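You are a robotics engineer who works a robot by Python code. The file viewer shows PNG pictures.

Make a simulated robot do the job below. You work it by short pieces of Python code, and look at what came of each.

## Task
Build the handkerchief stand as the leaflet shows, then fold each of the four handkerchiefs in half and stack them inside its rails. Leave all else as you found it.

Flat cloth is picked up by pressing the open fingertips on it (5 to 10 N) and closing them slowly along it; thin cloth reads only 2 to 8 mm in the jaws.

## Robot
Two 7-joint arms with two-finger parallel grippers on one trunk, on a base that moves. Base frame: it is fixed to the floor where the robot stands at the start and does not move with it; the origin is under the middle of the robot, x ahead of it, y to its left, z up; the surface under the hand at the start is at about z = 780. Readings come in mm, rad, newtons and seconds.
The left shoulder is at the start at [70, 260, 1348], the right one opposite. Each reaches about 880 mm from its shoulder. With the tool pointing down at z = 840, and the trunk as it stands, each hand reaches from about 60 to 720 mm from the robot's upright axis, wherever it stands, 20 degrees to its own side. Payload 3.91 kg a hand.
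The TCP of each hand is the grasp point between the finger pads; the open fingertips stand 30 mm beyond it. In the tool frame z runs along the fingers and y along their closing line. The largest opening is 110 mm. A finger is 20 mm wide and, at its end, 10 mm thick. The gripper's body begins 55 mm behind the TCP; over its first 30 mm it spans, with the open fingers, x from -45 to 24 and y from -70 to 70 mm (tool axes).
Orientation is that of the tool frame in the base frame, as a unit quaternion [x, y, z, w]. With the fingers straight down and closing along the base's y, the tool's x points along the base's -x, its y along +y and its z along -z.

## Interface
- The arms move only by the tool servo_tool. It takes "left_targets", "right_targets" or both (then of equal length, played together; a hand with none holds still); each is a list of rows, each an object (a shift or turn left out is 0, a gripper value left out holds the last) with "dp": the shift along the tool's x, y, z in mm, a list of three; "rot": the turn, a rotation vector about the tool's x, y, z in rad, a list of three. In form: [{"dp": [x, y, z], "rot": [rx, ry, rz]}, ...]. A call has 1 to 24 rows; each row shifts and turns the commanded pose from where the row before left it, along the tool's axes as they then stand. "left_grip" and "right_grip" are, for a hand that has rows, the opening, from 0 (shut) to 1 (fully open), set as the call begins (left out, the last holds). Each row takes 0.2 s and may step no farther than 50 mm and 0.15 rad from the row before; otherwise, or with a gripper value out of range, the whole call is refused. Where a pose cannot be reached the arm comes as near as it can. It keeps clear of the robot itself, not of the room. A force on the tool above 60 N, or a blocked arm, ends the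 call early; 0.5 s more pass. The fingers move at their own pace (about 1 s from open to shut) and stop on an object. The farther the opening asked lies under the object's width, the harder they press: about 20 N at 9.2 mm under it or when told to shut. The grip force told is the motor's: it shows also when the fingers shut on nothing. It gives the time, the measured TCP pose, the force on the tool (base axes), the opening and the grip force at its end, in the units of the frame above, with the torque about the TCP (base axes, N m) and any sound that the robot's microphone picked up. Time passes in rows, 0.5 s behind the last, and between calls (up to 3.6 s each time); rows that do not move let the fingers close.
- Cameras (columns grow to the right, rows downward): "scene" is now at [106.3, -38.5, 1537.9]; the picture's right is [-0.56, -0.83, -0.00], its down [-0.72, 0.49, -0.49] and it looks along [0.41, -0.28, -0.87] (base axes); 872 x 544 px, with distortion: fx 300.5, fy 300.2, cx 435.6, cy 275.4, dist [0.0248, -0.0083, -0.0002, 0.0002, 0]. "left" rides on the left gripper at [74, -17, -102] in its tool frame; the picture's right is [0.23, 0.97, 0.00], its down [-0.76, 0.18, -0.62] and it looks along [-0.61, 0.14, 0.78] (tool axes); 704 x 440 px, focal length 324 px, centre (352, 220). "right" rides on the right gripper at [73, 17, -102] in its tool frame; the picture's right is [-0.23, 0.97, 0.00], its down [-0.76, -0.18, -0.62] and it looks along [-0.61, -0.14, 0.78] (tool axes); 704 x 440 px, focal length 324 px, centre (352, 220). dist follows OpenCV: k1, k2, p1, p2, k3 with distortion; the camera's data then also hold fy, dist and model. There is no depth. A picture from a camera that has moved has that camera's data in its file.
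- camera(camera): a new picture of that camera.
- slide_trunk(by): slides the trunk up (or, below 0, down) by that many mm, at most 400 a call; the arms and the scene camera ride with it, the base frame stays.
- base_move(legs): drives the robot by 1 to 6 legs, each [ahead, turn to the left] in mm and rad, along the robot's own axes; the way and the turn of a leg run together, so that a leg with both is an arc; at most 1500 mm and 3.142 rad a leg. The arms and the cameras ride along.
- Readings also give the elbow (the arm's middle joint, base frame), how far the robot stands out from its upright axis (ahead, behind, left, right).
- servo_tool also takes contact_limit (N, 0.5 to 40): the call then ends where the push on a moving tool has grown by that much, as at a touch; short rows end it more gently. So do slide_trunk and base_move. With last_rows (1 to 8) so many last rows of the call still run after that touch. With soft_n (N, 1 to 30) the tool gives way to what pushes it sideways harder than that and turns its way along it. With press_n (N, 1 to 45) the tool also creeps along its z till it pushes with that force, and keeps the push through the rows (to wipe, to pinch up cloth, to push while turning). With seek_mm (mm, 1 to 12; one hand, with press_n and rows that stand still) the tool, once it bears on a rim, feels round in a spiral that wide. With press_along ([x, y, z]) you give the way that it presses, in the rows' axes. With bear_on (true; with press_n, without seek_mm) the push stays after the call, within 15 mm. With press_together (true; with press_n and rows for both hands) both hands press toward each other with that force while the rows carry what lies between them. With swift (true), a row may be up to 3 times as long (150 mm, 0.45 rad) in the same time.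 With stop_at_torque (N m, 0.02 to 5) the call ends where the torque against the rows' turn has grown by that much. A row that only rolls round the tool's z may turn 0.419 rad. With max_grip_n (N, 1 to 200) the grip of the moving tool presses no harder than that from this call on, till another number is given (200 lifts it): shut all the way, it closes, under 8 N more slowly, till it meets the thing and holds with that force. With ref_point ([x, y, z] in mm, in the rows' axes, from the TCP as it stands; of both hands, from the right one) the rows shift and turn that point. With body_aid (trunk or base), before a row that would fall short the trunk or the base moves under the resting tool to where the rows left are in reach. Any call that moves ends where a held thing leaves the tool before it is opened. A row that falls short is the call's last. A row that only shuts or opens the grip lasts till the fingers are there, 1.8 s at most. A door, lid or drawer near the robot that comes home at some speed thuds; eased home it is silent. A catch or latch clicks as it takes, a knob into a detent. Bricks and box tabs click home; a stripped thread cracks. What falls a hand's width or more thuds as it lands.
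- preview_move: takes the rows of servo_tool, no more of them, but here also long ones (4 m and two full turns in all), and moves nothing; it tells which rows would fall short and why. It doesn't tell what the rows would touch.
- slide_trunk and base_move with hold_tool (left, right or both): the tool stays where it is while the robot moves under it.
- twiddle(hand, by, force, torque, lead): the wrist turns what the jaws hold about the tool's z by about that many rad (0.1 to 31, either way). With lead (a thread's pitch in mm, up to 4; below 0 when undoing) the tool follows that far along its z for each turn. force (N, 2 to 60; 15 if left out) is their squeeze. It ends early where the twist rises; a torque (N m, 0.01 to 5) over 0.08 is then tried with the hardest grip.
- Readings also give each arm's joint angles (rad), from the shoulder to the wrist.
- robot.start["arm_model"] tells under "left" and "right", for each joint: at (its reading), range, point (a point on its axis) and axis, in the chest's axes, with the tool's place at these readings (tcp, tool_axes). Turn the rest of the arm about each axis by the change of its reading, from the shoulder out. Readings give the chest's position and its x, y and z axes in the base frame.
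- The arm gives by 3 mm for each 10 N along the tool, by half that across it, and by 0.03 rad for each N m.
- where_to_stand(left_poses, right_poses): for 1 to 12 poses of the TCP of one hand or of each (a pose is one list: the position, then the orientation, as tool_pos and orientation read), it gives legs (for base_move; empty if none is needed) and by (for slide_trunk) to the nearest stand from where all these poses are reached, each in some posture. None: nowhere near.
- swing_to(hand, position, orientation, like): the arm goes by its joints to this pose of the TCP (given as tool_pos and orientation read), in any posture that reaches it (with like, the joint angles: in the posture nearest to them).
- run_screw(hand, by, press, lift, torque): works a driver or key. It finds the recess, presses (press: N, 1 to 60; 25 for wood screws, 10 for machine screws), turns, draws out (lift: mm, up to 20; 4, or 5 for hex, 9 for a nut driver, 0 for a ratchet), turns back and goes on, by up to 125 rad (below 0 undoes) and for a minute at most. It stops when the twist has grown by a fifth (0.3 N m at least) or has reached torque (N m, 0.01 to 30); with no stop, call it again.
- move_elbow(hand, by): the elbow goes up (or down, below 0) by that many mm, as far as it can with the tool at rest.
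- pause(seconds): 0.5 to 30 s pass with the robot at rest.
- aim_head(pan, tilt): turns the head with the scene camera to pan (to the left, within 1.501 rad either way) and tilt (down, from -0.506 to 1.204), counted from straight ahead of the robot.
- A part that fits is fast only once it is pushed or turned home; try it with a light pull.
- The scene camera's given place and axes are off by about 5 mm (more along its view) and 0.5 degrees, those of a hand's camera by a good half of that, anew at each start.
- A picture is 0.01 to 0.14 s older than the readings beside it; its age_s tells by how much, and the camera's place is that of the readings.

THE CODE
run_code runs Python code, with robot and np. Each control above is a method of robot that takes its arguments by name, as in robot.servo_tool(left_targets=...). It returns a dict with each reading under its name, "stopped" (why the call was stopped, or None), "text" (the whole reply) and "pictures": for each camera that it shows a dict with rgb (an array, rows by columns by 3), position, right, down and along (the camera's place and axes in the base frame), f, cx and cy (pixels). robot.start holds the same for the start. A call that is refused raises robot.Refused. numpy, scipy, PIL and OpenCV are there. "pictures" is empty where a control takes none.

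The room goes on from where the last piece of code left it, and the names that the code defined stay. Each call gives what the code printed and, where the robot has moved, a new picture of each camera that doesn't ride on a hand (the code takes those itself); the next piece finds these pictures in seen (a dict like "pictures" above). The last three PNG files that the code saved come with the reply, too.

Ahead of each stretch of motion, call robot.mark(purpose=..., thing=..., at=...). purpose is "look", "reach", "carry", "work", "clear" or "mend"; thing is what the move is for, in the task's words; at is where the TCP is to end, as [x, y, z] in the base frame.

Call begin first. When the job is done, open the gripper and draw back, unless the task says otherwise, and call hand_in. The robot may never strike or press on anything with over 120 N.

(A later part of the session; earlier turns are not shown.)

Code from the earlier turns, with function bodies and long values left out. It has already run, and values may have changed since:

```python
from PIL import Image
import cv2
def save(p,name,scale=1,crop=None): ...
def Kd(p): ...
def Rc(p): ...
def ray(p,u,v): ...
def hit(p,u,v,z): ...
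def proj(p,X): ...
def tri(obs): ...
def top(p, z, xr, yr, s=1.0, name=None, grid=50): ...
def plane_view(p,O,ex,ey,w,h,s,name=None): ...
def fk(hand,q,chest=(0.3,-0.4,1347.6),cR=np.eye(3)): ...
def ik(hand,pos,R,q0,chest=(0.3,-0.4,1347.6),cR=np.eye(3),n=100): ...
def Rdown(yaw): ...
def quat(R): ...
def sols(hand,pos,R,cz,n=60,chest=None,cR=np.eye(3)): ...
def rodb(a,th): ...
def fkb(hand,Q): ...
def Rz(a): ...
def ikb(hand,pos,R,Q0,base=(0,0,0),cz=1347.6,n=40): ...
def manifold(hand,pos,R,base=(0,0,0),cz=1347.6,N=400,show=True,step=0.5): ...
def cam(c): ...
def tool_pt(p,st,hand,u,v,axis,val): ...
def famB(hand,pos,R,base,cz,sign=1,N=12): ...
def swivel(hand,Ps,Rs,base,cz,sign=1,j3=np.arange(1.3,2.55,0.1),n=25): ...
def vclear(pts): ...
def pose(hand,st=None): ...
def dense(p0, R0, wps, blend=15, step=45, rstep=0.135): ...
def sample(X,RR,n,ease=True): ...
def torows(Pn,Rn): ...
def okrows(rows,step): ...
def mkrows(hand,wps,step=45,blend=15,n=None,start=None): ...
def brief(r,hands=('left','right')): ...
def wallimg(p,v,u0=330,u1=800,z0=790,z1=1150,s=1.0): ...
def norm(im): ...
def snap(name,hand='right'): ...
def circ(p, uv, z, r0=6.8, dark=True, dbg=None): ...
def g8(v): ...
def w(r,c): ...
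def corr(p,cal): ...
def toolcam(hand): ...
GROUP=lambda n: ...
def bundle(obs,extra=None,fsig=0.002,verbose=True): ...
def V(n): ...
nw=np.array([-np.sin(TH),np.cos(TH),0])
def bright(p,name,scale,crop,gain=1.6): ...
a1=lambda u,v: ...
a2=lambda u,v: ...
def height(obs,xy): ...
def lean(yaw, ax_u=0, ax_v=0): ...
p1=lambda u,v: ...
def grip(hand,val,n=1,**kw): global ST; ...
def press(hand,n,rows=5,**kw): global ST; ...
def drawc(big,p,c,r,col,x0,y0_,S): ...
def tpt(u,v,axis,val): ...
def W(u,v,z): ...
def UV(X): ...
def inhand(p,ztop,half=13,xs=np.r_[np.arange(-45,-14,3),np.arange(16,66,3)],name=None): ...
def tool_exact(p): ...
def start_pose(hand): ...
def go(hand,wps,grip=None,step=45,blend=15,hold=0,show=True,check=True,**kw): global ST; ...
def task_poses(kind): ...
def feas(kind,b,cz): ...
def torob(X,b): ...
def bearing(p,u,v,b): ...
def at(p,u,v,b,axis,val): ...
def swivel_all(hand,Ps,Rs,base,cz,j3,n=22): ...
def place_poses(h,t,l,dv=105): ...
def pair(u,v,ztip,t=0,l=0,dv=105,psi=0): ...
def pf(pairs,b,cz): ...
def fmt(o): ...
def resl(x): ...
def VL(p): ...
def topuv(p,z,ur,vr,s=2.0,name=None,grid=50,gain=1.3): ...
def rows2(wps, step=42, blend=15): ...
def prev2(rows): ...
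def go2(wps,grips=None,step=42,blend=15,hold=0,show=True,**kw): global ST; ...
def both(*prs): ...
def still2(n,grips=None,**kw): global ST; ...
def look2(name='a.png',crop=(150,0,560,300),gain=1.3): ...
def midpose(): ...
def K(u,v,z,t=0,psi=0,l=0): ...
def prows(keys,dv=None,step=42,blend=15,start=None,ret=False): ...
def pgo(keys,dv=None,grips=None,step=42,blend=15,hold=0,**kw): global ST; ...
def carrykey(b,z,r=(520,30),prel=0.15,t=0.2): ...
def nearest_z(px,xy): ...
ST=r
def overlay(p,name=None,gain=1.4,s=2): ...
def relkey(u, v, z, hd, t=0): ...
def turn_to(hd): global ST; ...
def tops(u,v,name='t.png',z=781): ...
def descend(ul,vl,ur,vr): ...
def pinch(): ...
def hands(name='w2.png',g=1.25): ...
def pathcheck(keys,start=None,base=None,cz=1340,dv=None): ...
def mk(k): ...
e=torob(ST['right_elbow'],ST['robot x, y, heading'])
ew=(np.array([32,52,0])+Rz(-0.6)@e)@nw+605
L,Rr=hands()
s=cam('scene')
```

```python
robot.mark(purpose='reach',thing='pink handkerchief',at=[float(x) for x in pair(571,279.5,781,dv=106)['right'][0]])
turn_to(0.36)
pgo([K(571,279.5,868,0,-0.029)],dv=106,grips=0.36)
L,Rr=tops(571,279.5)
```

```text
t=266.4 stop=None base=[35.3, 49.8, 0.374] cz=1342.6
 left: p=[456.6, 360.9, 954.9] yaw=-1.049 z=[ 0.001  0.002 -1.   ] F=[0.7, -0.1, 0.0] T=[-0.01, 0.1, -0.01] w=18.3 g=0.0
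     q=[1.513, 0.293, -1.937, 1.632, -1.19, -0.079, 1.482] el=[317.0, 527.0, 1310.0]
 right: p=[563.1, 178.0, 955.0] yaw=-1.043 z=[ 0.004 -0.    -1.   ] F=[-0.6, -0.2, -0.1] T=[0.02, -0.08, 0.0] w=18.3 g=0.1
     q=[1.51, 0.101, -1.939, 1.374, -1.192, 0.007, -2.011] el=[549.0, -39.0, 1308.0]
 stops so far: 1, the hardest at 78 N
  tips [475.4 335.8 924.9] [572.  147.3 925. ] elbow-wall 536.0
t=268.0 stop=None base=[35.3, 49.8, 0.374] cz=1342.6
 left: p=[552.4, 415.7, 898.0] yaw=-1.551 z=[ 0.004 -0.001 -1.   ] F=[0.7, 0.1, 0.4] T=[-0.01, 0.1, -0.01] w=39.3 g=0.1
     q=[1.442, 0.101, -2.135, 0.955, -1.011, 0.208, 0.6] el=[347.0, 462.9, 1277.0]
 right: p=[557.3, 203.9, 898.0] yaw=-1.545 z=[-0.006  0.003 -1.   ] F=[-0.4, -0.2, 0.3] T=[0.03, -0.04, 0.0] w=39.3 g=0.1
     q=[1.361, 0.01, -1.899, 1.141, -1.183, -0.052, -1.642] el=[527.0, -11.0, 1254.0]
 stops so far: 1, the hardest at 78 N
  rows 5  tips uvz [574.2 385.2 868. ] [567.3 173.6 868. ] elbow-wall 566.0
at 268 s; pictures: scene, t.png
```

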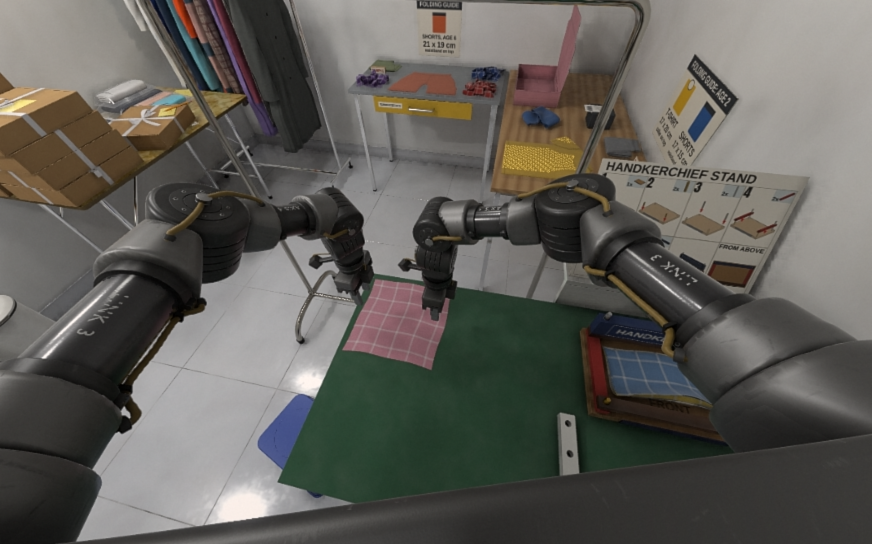

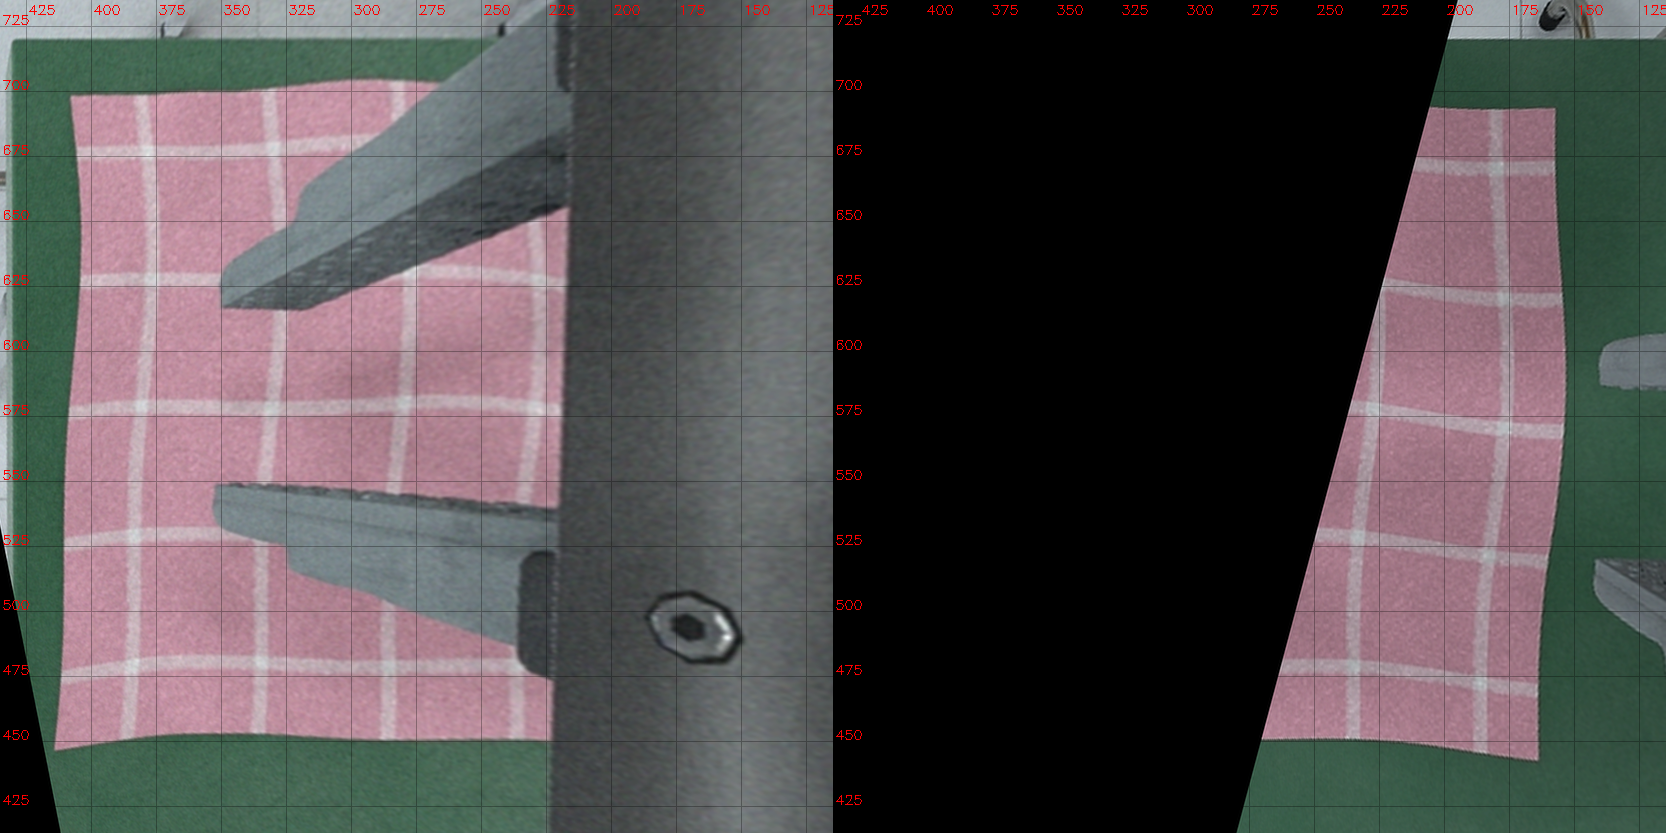

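```python
PK=descend(574,387.3,568,175.3)
f=[ST[h+'_ft_force'][2] for h in ('left','right')]; assert all(4<x<11 for x in f),f
pinch()
u0,v0,psi0=PK
k=relkey(555,-3,990,-0.1,0.2)
robot.mark(purpose='work',thing='pink handkerchief (fold in half)',at=[float(x) for x in prows([k])[1]['right'][0][-1]])
pgo([K(u0,v0,912,0,psi0),k],dv=105.4,step=32,blend=10)
hands();
```

```text
t=269.2 stop=None base=[35.3, 49.9, 0.374] cz=1342.6
 left: p=[552.0, 417.6, 812.9] yaw=-1.541 z=[ 0.001 -0.001 -1.   ] F=[0.6, 0.1, 0.5] T=[-0.01, 0.09, 0.01] w=39.3 g=0.1
     q=[1.241, -0.035, -2.243, 0.565, -0.906, 0.325, 0.485] el=[344.0, 409.0, 1202.0]
 right: p=[557.5, 205.5, 813.1] yaw=-1.543 z=[-0.     0.003 -1.   ] F=[-0.4, -0.3, 0.3] T=[0.05, -0.04, 0.0] w=39.3 g=0.0
     q=[1.211, -0.082, -2.002, 0.853, -1.038, -0.024, -1.787] el=[494.0, 13.0, 1199.0]
 stops so far: 1, the hardest at 78 N
  rows 3  tips uvz [573.8 387.2 782.9] [567.8 175.2 783.1] elbow-wall 591.0
t=270.6 stop=None base=[35.3, 49.8, 0.374] cz=1342.6
 left: p=[552.3, 417.7, 811.6] yaw=-1.541 z=[ 0.004  0.001 -1.   ] F=[2.3, 0.4, 6.5] T=[0.0, 0.2, -0.01] w=39.1 g=0.0
     q=[1.232, -0.045, -2.255, 0.538, -0.902, 0.337, 0.48] el=[344.0, 404.0, 1199.0]
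 right: p=[557.9, 205.4, 810.6] yaw=-1.543 z=[-0.     0.003 -1.   ] F=[-0.9, -0.6, 8.3] T=[-0.06, 0.06, 0.01] w=39.3 g=0.0
     q=[1.204, -0.091, -2.007, 0.829, -1.033, -0.014, -1.799] el=[491.0, 15.0, 1196.0]
 left_mean force: [0.29, 0.31, 5.27]
 right_mean force: [-0.07, -0.19, 4.58]
 stops so far: 1, the hardest at 78 N
     uvz [574.  387.3 811.6] [568.2 175.  810.6]
t=275.2 stop=None base=[35.3, 49.8, 0.374] cz=1342.6
 left: p=[552.9, 417.5, 811.6] yaw=-1.545 z=[-0.001  0.004 -1.   ] F=[0.9, 0.2, 7.8] T=[0.04, 0.03, -0.01] w=2.3 g=7.8
     q=[1.225, -0.061, -2.264, 0.503, -0.909, 0.356, 0.464] el=[344.0, 399.0, 1197.0]
 right: p=[557.5, 205.9, 810.6] yaw=-1.543 z=[ 0.003  0.    -1.   ] F=[-0.6, 1.3, 5.4] T=[0.0, 0.01, 0.0] w=2.3 g=8.7
     q=[1.204, -0.094, -2.009, 0.824, -1.035, -0.014, -1.799] el=[491.0, 16.0, 1196.0]
 left_mean force: [0.86, -0.01, 7.08]
 right_mean force: [-0.71, 0.0, 6.93]
 stops so far: 1, the hardest at 78 N
     uvz [574.6 387.  811.6] [567.8 175.5 810.6]
t=277.8 stop=None base=[35.3, 49.8, 0.374] cz=1341.4
 left: p=[448.7, 355.5, 1015.6] yaw=-1.038 z=[ 0.174  0.096 -0.98 ] F=[1.0, 0.1, 0.5] T=[-0.11, 0.1, -0.03] w=2.1 g=8.4
     q=[1.662, 0.302, -1.955, 1.909, -1.234, -0.232, 1.747] el=[316.0, 530.0, 1363.0]
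 right: p=[555.6, 172.3, 1016.6] yaw=-1.046 z=[ 0.173  0.098 -0.98 ] F=[-0.7, 0.7, -0.3] T=[-0.01, -0.05, -0.02] w=2.1 g=8.6
     q=[1.604, 0.192, -1.859, 1.695, -1.244, -0.197, -1.799] el=[560.0, -71.0, 1345.0]
 stops so far: 1, the hardest at 78 N
  rows 11  tips uvz [472.6 333.3 986.2] [569.4 144.7 987.2] elbow-wall 504.0
at 278 s; pictures: scene, w1.png, w2.png
```

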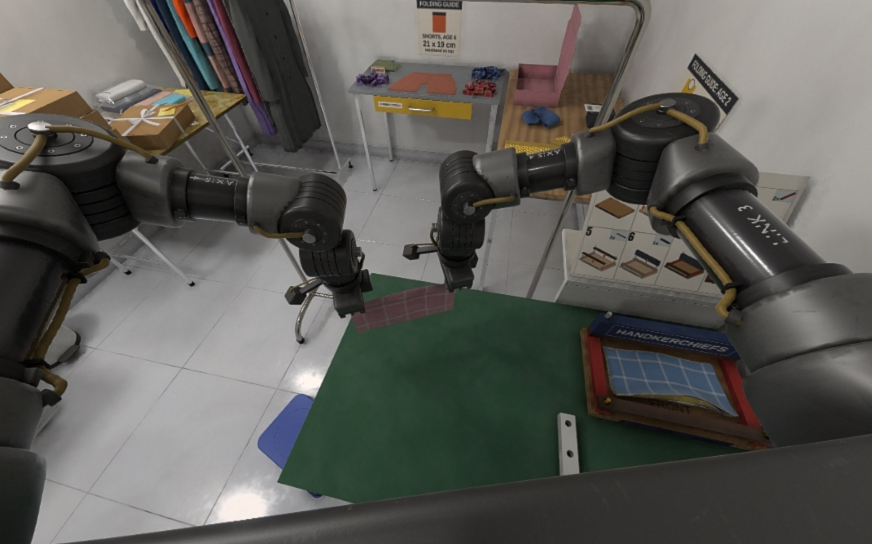

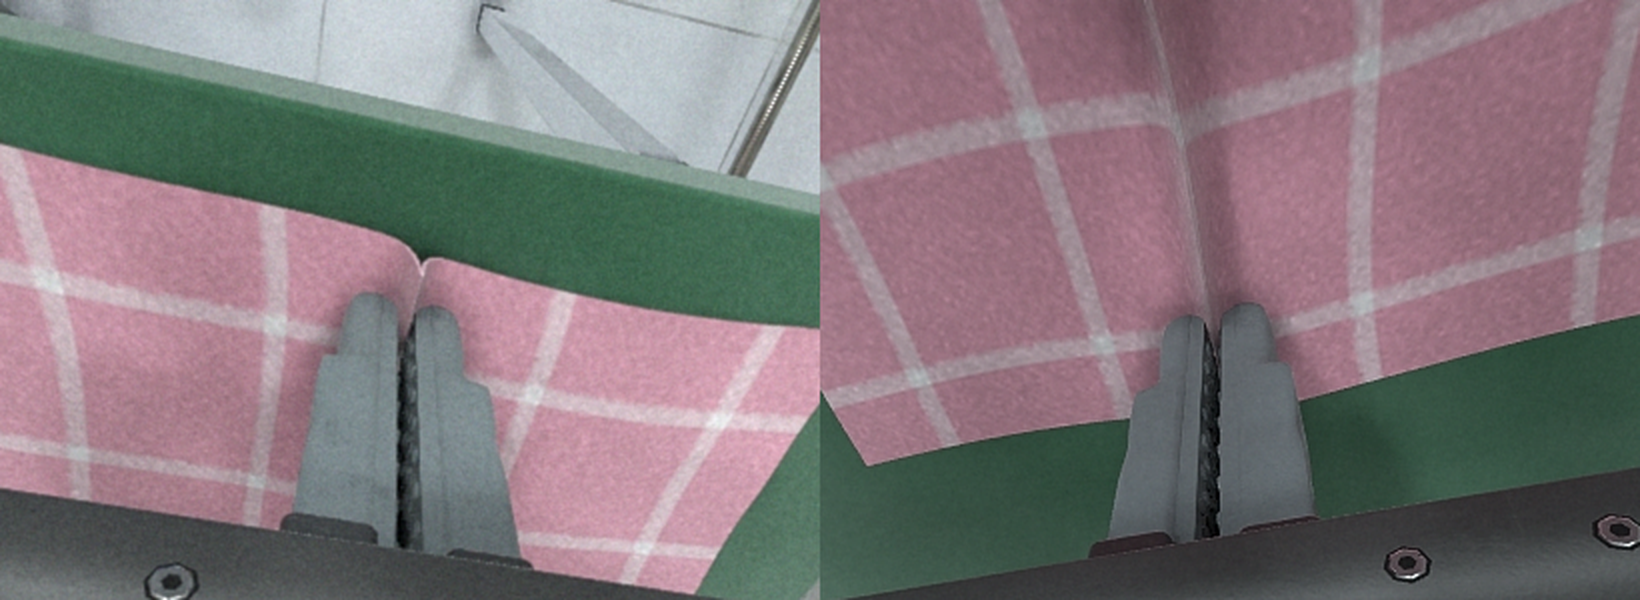

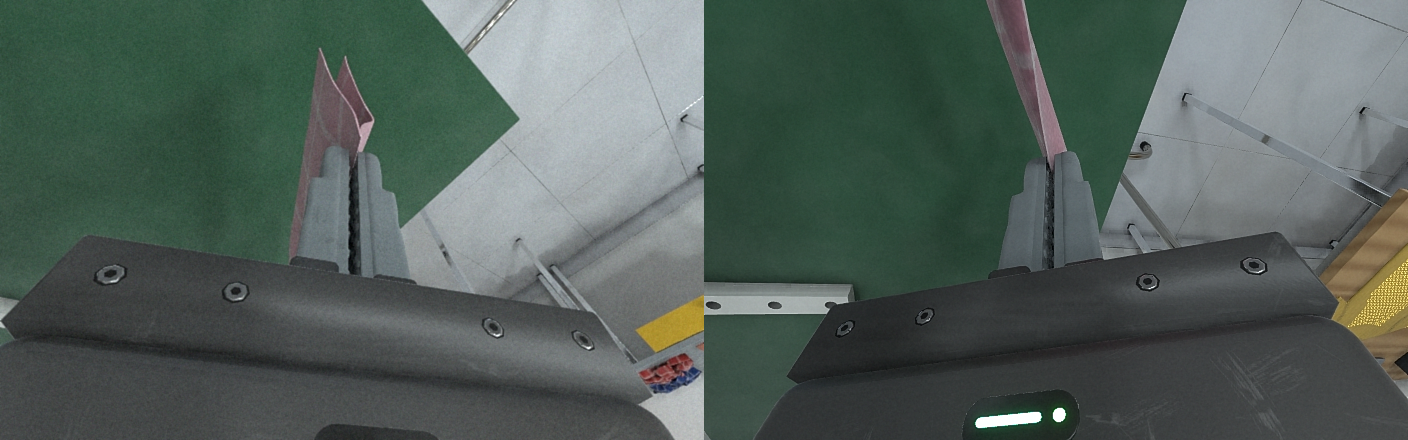

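```python
robot.mark(purpose='carry',thing='pink handkerchief',at=[float(x) for x in pair(476,-395,827,0.40)['right'][0]])
e=torob(ST['right_elbow'],ST['robot x, y, heading']); ew=(np.array([35,50,0])+Rz(-0.61)@e)@nw+605; print('elbow-wall after',ew); assert ew>110
turn_to(-0.58)
pgo([K(530,-395,982,0.42),K(590,-395,932,0.45)],dv=105.2,step=32,blend=14)
L,Rr=hands(); overlay(L,'o1.png'); overlay(Rr,'o2.png');
```

```text
elbow-wall after 139.7070287816237
t=280.9 stop=None base=[32.7, 48.7, -0.57] cz=1341.7
 left: p=[527.0, -107.8, 1016.0] yaw=-1.984 z=[ 0.176 -0.084 -0.981] F=[-0.1, -1.3, 0.4] T=[0.02, 0.08, 0.01] w=2.1 g=8.6
     q=[1.66, 0.302, -1.951, 1.906, -1.236, -0.229, 1.745] el=[589.0, 102.0, 1363.0]
 right: p=[441.2, -301.8, 1015.8] yaw=-1.989 z=[ 0.18  -0.083 -0.98 ] F=[0.2, 1.0, -0.4] T=[0.05, -0.05, 0.01] w=2.3 g=8.6
     q=[1.602, 0.192, -1.859, 1.693, -1.243, -0.197, -1.801] el=[246.0, -449.0, 1345.0]
 stops so far: 1, the hardest at 78 N
  tips [ 525.6 -138.9  986.6] [ 429.5 -327.9  986.4] elbow-wall 143.0
t=284.2 stop=None base=[32.7, 48.7, -0.57] cz=1341.3
 left: p=[592.2, -258.2, 959.1] yaw=-1.512 z=[ 0.432  0.026 -0.901] F=[0.8, -1.4, 0.7] T=[0.04, 0.14, 0.02] w=2.1 g=8.3
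     q=[1.506, -0.215, -2.124, 0.937, -1.215, -0.175, 1.855] el=[480.0, -56.0, 1302.0]
 right: p=[602.9, -469.2, 959.4] yaw=-1.519 z=[ 0.431  0.021 -0.902] F=[-0.4, 1.3, -0.4] T=[0.0, -0.04, -0.01] w=2.3 g=8.9
     q=[1.45, 0.063, -2.135, 0.62, -0.644, 0.312, -2.923] el=[269.0, -409.0, 1279.0]
 stops so far: 1, the hardest at 78 N
  rows 11  tips uvz [ 590.4 -289.7  932.1] [ 589.7 -501.1  932.3] elbow-wall 182.0
at 284 s; pictures: scene, w2.png, o1.png, o2.png
```

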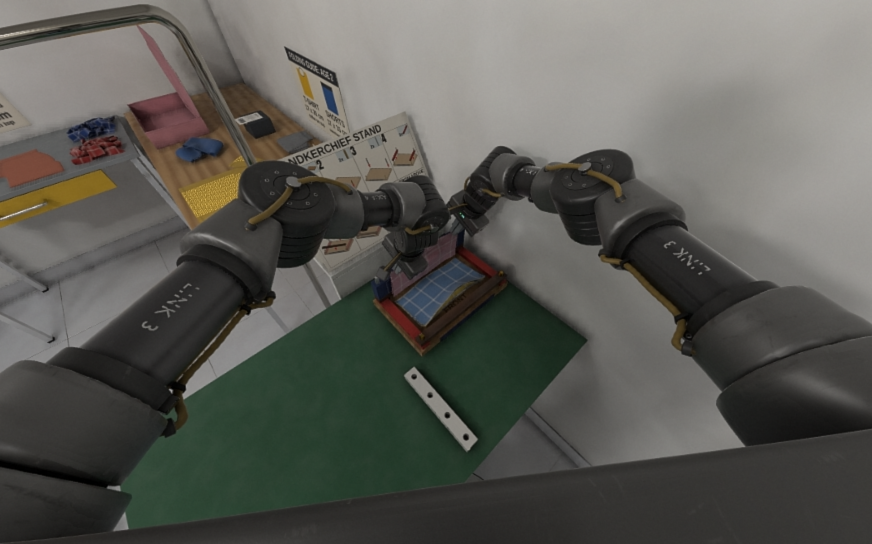

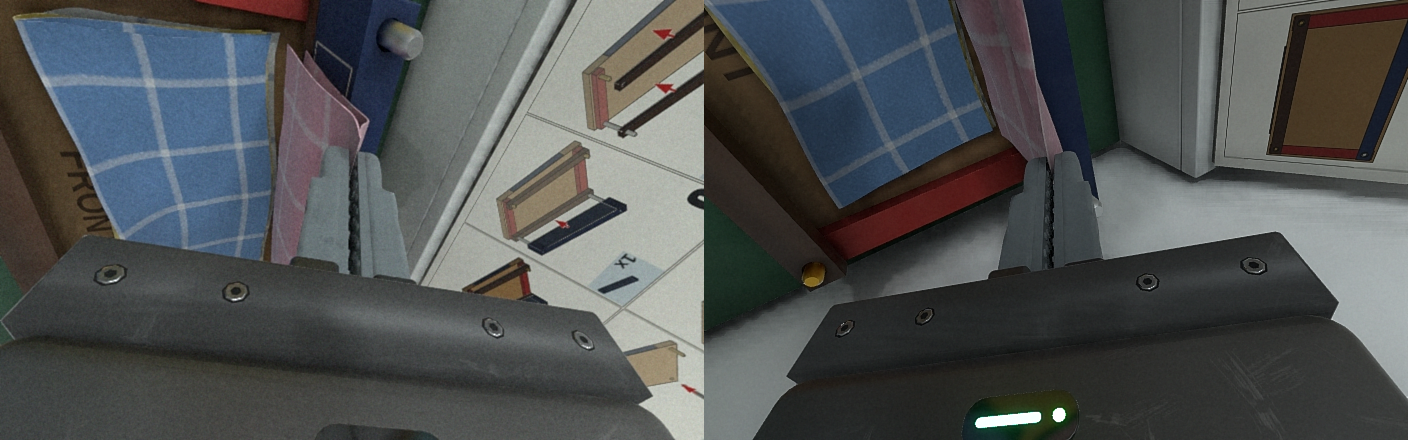

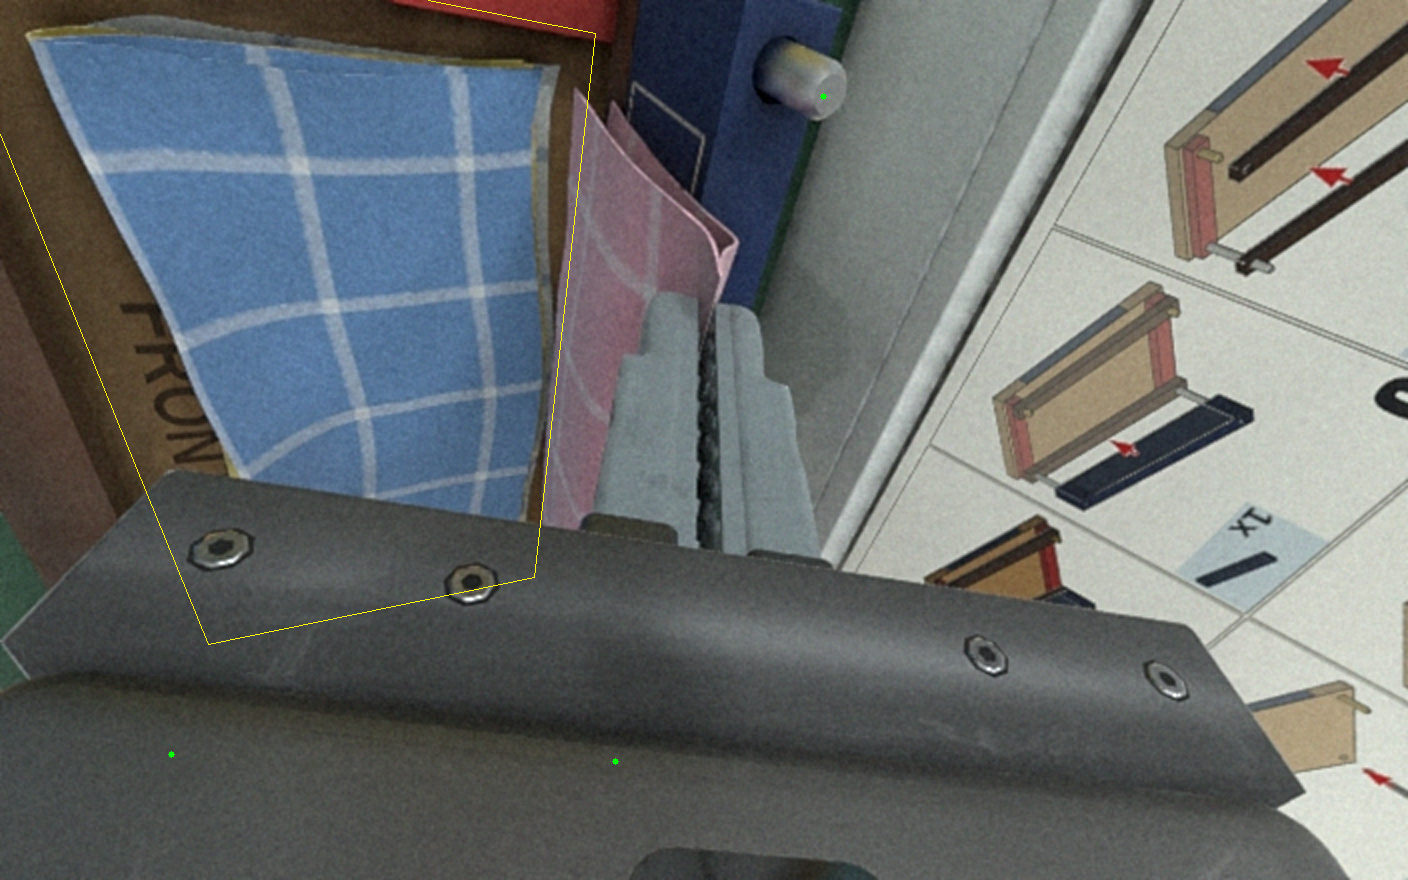

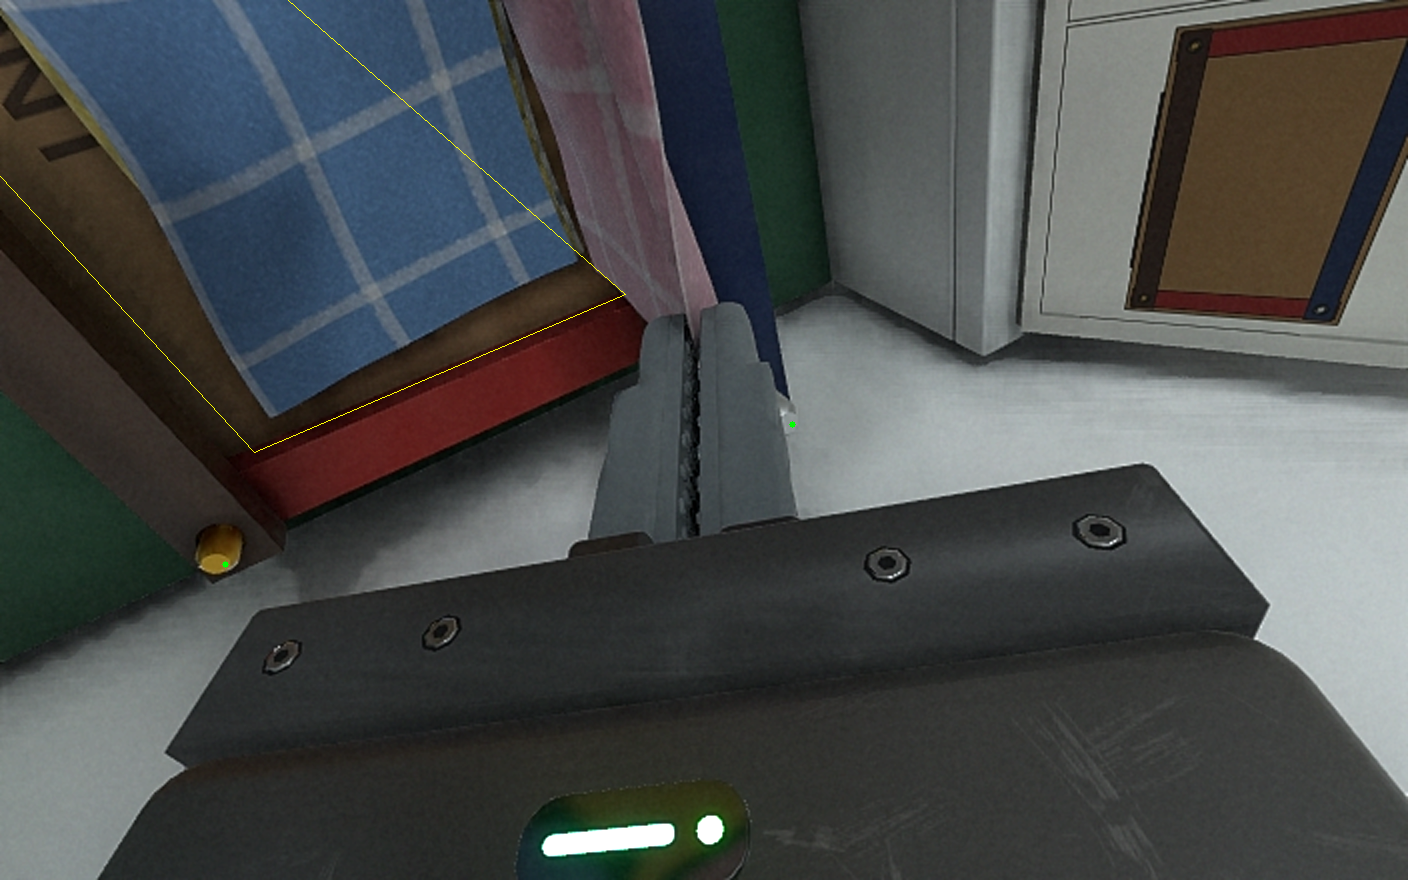

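```python
pgo([K(581,-395,919,0.45),K(552,-395,903,0.45),K(477,-395,826,0.40)],dv=105.2,step=18,blend=4)
L,Rr=hands(); overlay(L,'o1.png'); overlay(Rr,'o2.png');
```

```text
t=287.0 stop=None base=[32.7, 48.7, -0.57] cz=1341.6
 left: p=[480.2, -264.4, 853.8] yaw=-1.521 z=[ 0.392  0.014 -0.92 ] F=[1.0, -0.9, 0.6] T=[0.05, 0.15, 0.03] w=2.1 g=7.5
     q=[1.244, -0.33, -2.072, 0.864, -1.206, -0.379, 1.92] el=[427.0, -71.0, 1215.0]
 right: p=[491.1, -474.5, 852.8] yaw=-1.517 z=[ 0.393  0.022 -0.919] F=[-0.1, 0.3, 0.1] T=[0.02, -0.01, 0.0] w=2.1 g=8.7
     q=[1.33, 0.325, -2.129, 1.04, -0.508, 0.014, -2.923] el=[197.0, -480.0, 1238.0]
 stops so far: 1, the hardest at 78 N
  rows 10  tips uvz [ 477.  -290.1  826.2] [ 476.6 -500.3  825.2] elbow-wall 115.0
at 287 s; pictures: scene, w2.png, o1.png, o2.png
```

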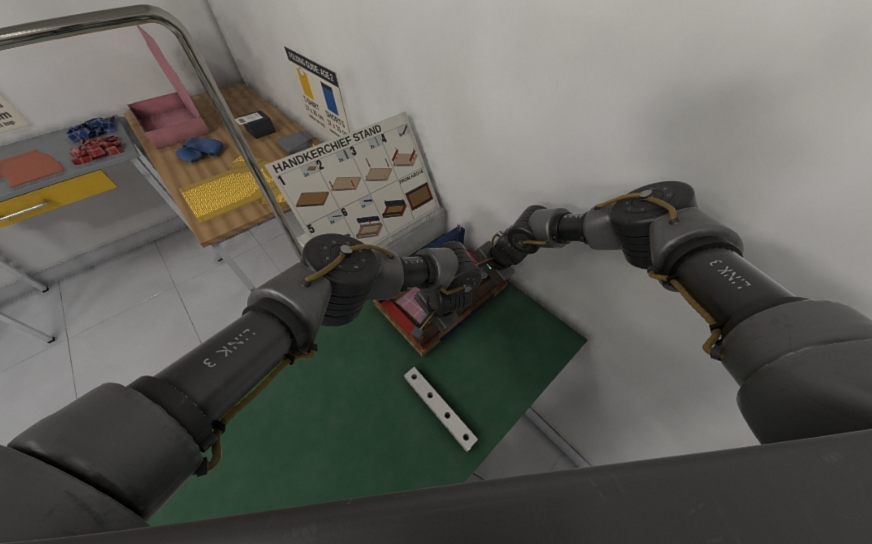

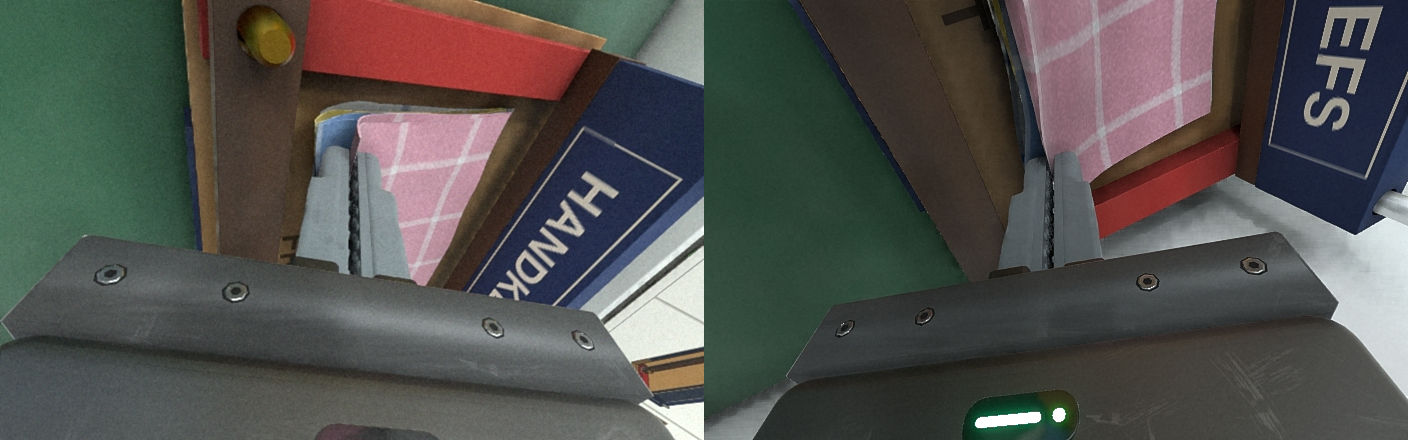

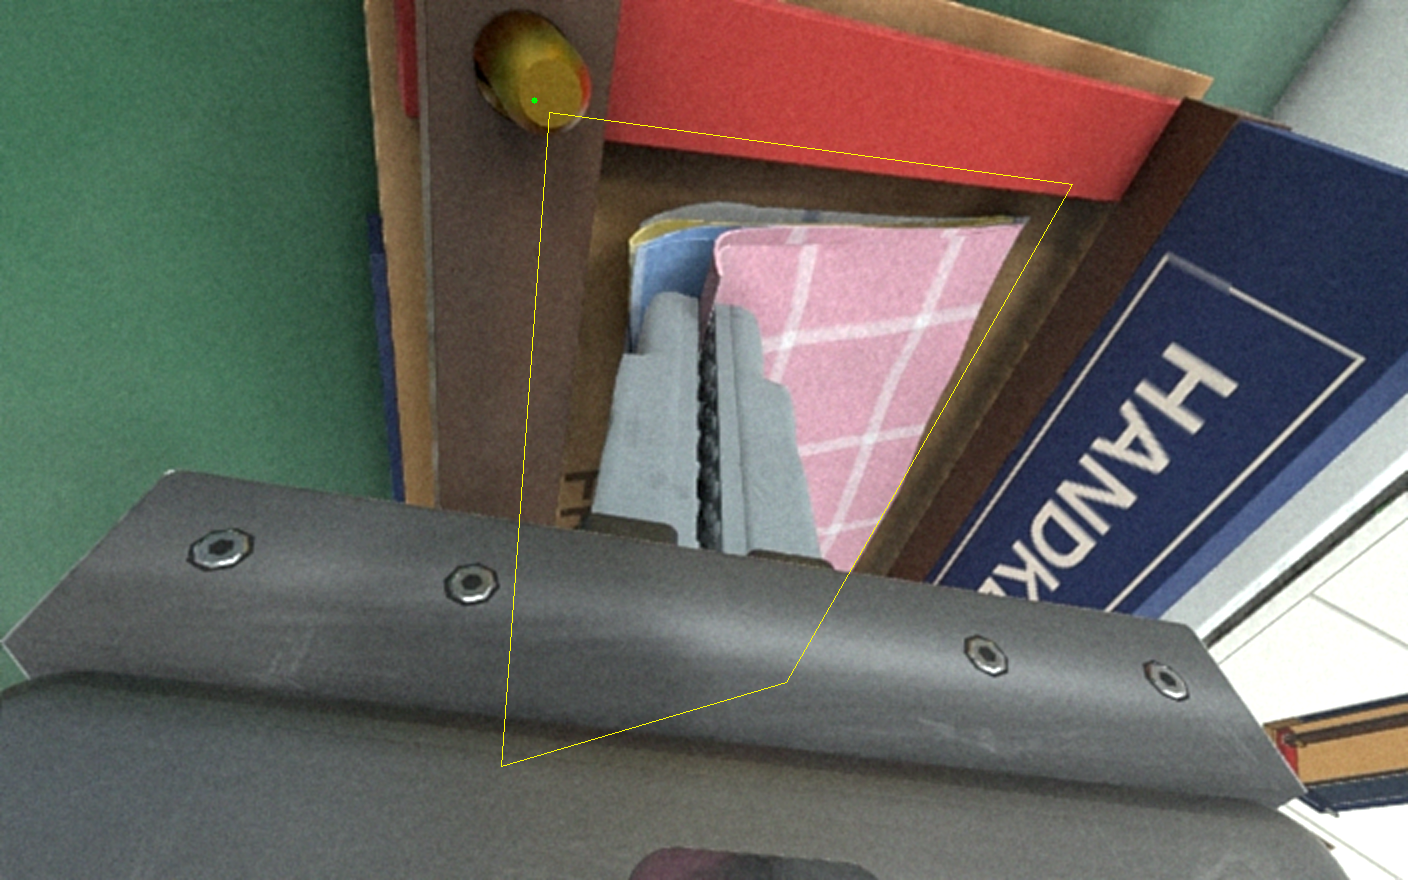

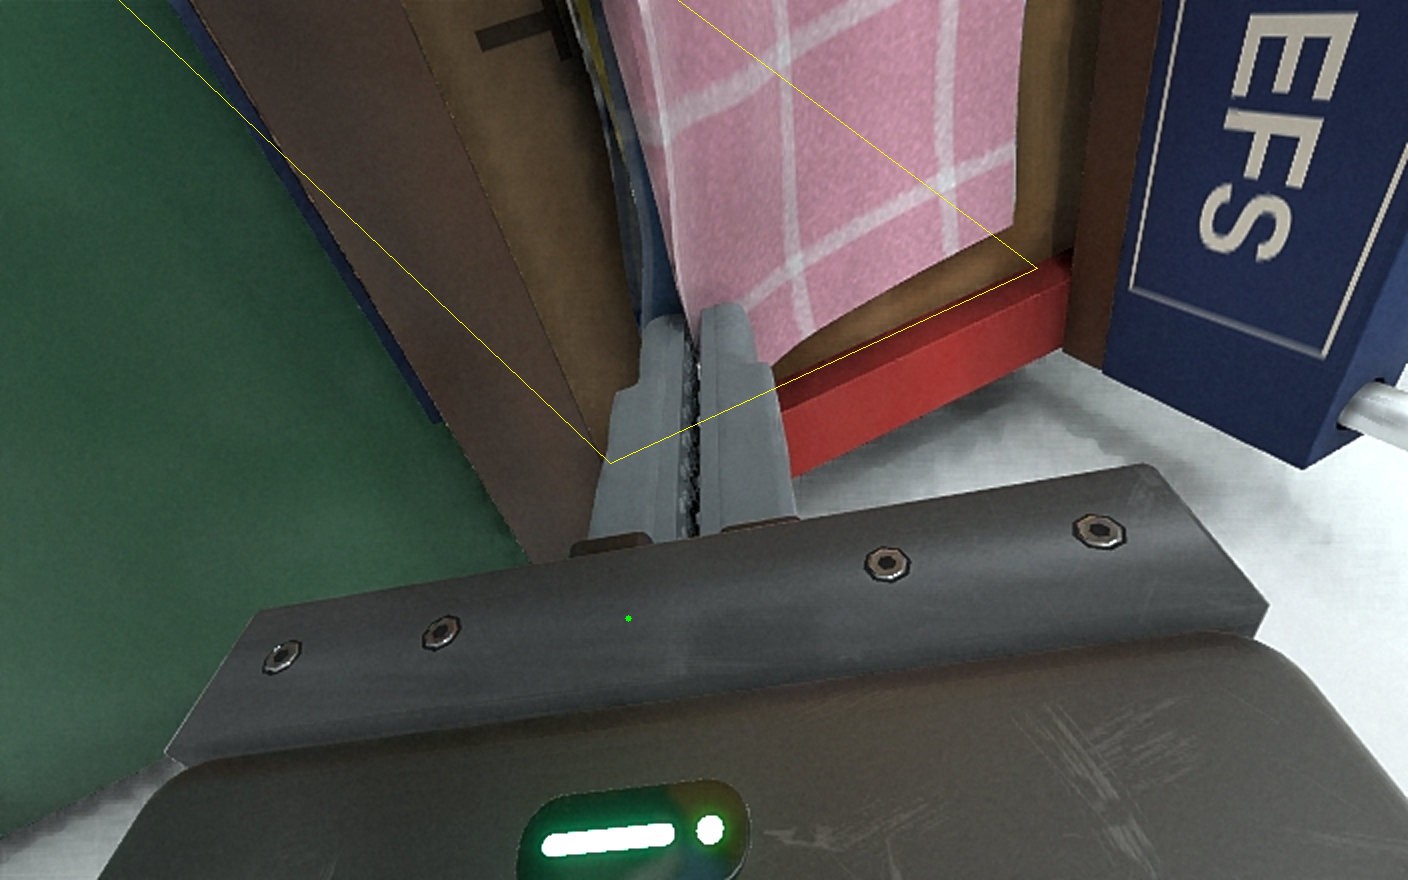

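```python
robot.mark(purpose='clear',thing='pink handkerchief',at=[float(x) for x in pair(480,-280,935,0.25,psi=-0.2)['right'][0]])
still2(1,grips=0.165); L0,R0_=hands('w1.png')
pgo([K(467,-395,858,0.39),K(484,-360,900,0.3,-0.1),K(480,-270,940,0.2,-0.25)],dv=106,step=36,blend=8)
L,Rr=hands(); s=cam('scene'); bright(s,'s.png',5,(350,220,530,380),1.5)
```

```text
t=287.8 stop=None base=[32.7, 48.7, -0.57] cz=1341.6
 left: p=[479.8, -264.1, 853.6] yaw=-1.521 z=[ 0.391  0.018 -0.92 ] F=[0.8, -0.2, 0.3] T=[0.02, 0.13, 0.01] w=18.3 g=0.0
     q=[1.243, -0.332, -2.07, 0.859, -1.208, -0.374, 1.915] el=[426.0, -71.0, 1215.0]
 right: p=[491.1, -475.0, 853.3] yaw=-1.517 z=[ 0.393  0.022 -0.919] F=[-0.1, 0.2, -0.3] T=[-0.01, -0.03, -0.01] w=18.3 g=0.0
     q=[1.332, 0.325, -2.129, 1.038, -0.51, 0.016, -2.925] el=[197.0, -480.0, 1239.0]
 left_mean force: [0.79, -0.44, 0.39]
 right_mean force: [-0.16, 0.39, -0.07]
 stops so far: 1, the hardest at 78 N
     uvz [ 464.8 -289.6  853.6] [ 464.7 -500.8  853.3]
t=289.9 stop=None base=[32.7, 48.7, -0.57] cz=1342.4
 left: p=[509.4, -138.7, 969.9] yaw=-1.763 z=[ 0.195 -0.04  -0.98 ] F=[0.8, -0.5, -0.1] T=[0.06, 0.11, 0.01] w=18.3 g=0.1
     q=[1.58, 0.154, -2.011, 1.749, -1.213, -0.253, 1.969] el=[567.0, 51.0, 1333.0]
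 right: p=[467.7, -346.9, 969.2] yaw=-1.766 z=[ 0.193 -0.037 -0.981] F=[0.2, 0.3, 0.2] T=[-0.02, 0.03, -0.02] w=18.3 g=0.0
     q=[1.567, 0.215, -2.0, 1.487, -1.019, -0.124, -2.239] el=[240.0, -456.0, 1328.0]
 stops so far: 1, the hardest at 78 N
  rows 7  tips uvz [ 507.  -167.5  940.5] [ 454.  -373.1  939.8] elbow-wall 137.0
at 290 s; pictures: scene, w1.png, w2.png, s.png
```

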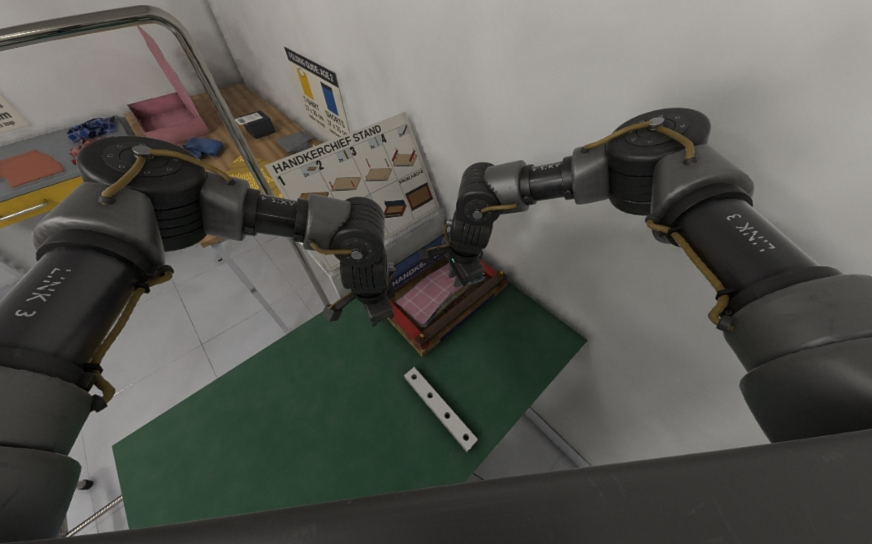

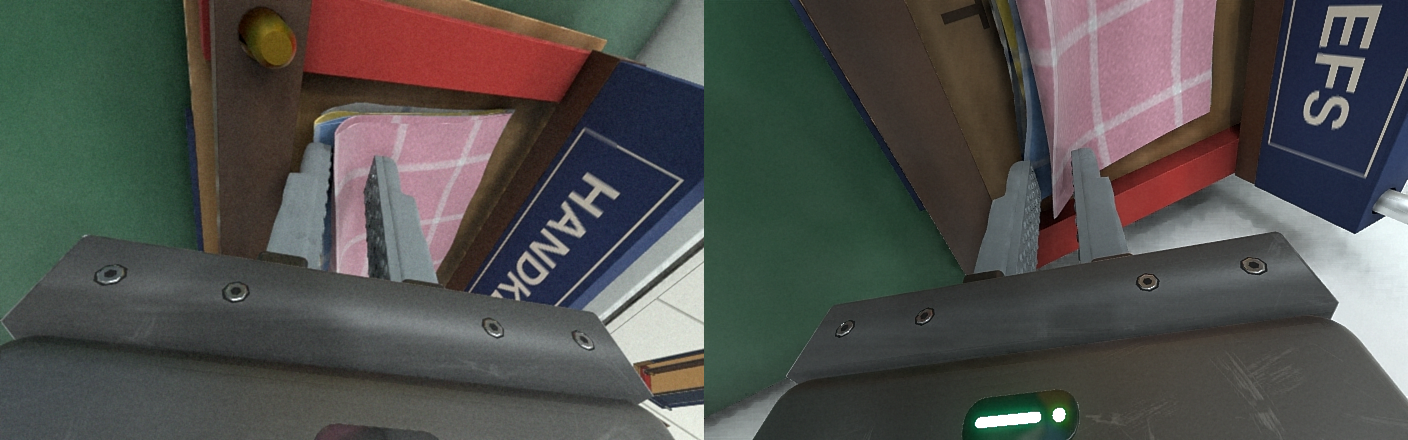

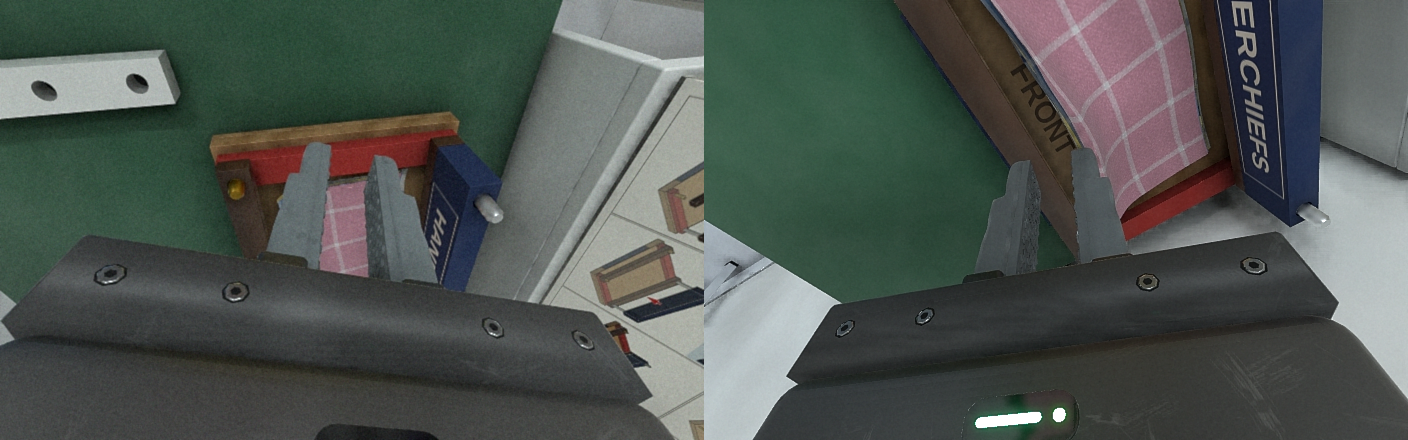

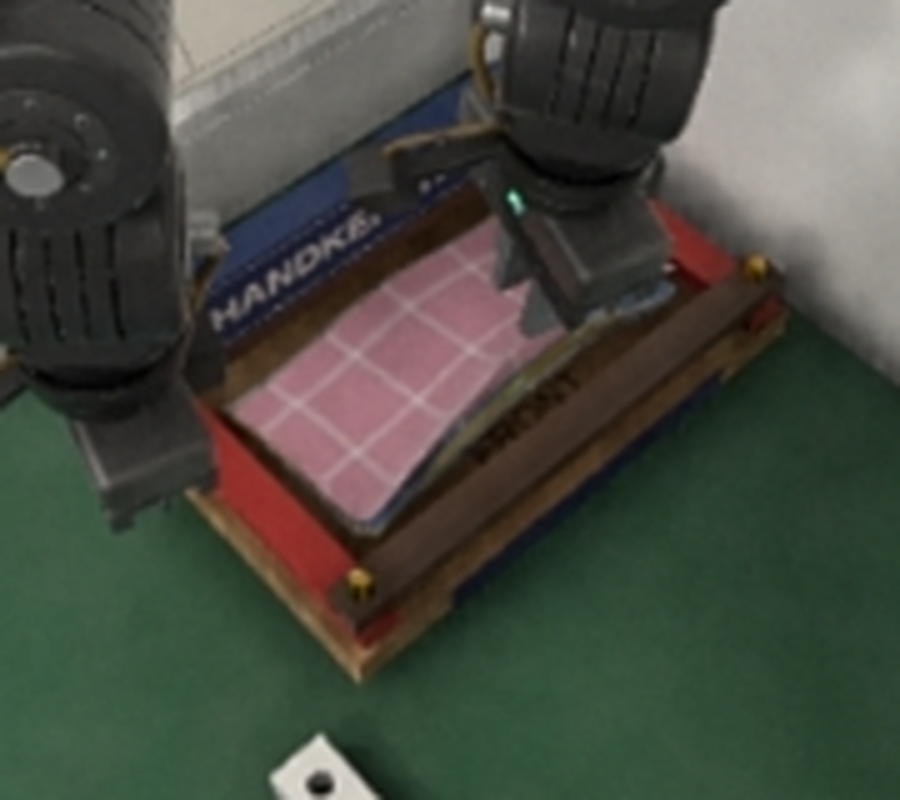

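```python
def gridimg(p,name,crop,s=4,gain=1.5,stp=20):
    im=np.clip(cv2.resize(p['rgb'][crop[1]:crop[3],crop[0]:crop[2]],None,fx=s,fy=s,interpolation=cv2.INTER_CUBIC)*gain,0,255).astype(np.uint8)
    for x in range(int(np.ceil(crop[0]/stp))*stp,crop[2],stp): c=int((x-crop[0]+.5)*s); cv2.line(im,(c,0),(c,8),(255,255,0),1); cv2.putText(im,str(x),(c-12,20),0,0.4,(255,255,0),1)
    for y in range(int(np.ceil(crop[1]/stp))*stp,crop[3],stp): c=int((y-crop[1]+.5)*s); cv2.line(im,(0,c),(8,c),(255,255,0),1); cv2.putText(im,str(y),(10,c+4),0,0.4,(255,255,0),1)
    Image.fromarray(im).save(name)
gridimg(Rr,'a.png',(260,0,540,240)); gridimg(R0_,'b.png',(260,0,540,240),gain=1.2); gridimg(s,'c.png',(385,255,505,345),9,1.8,10)
```

```text
at 290 s; pictures: a.png, b.png, c.png
```

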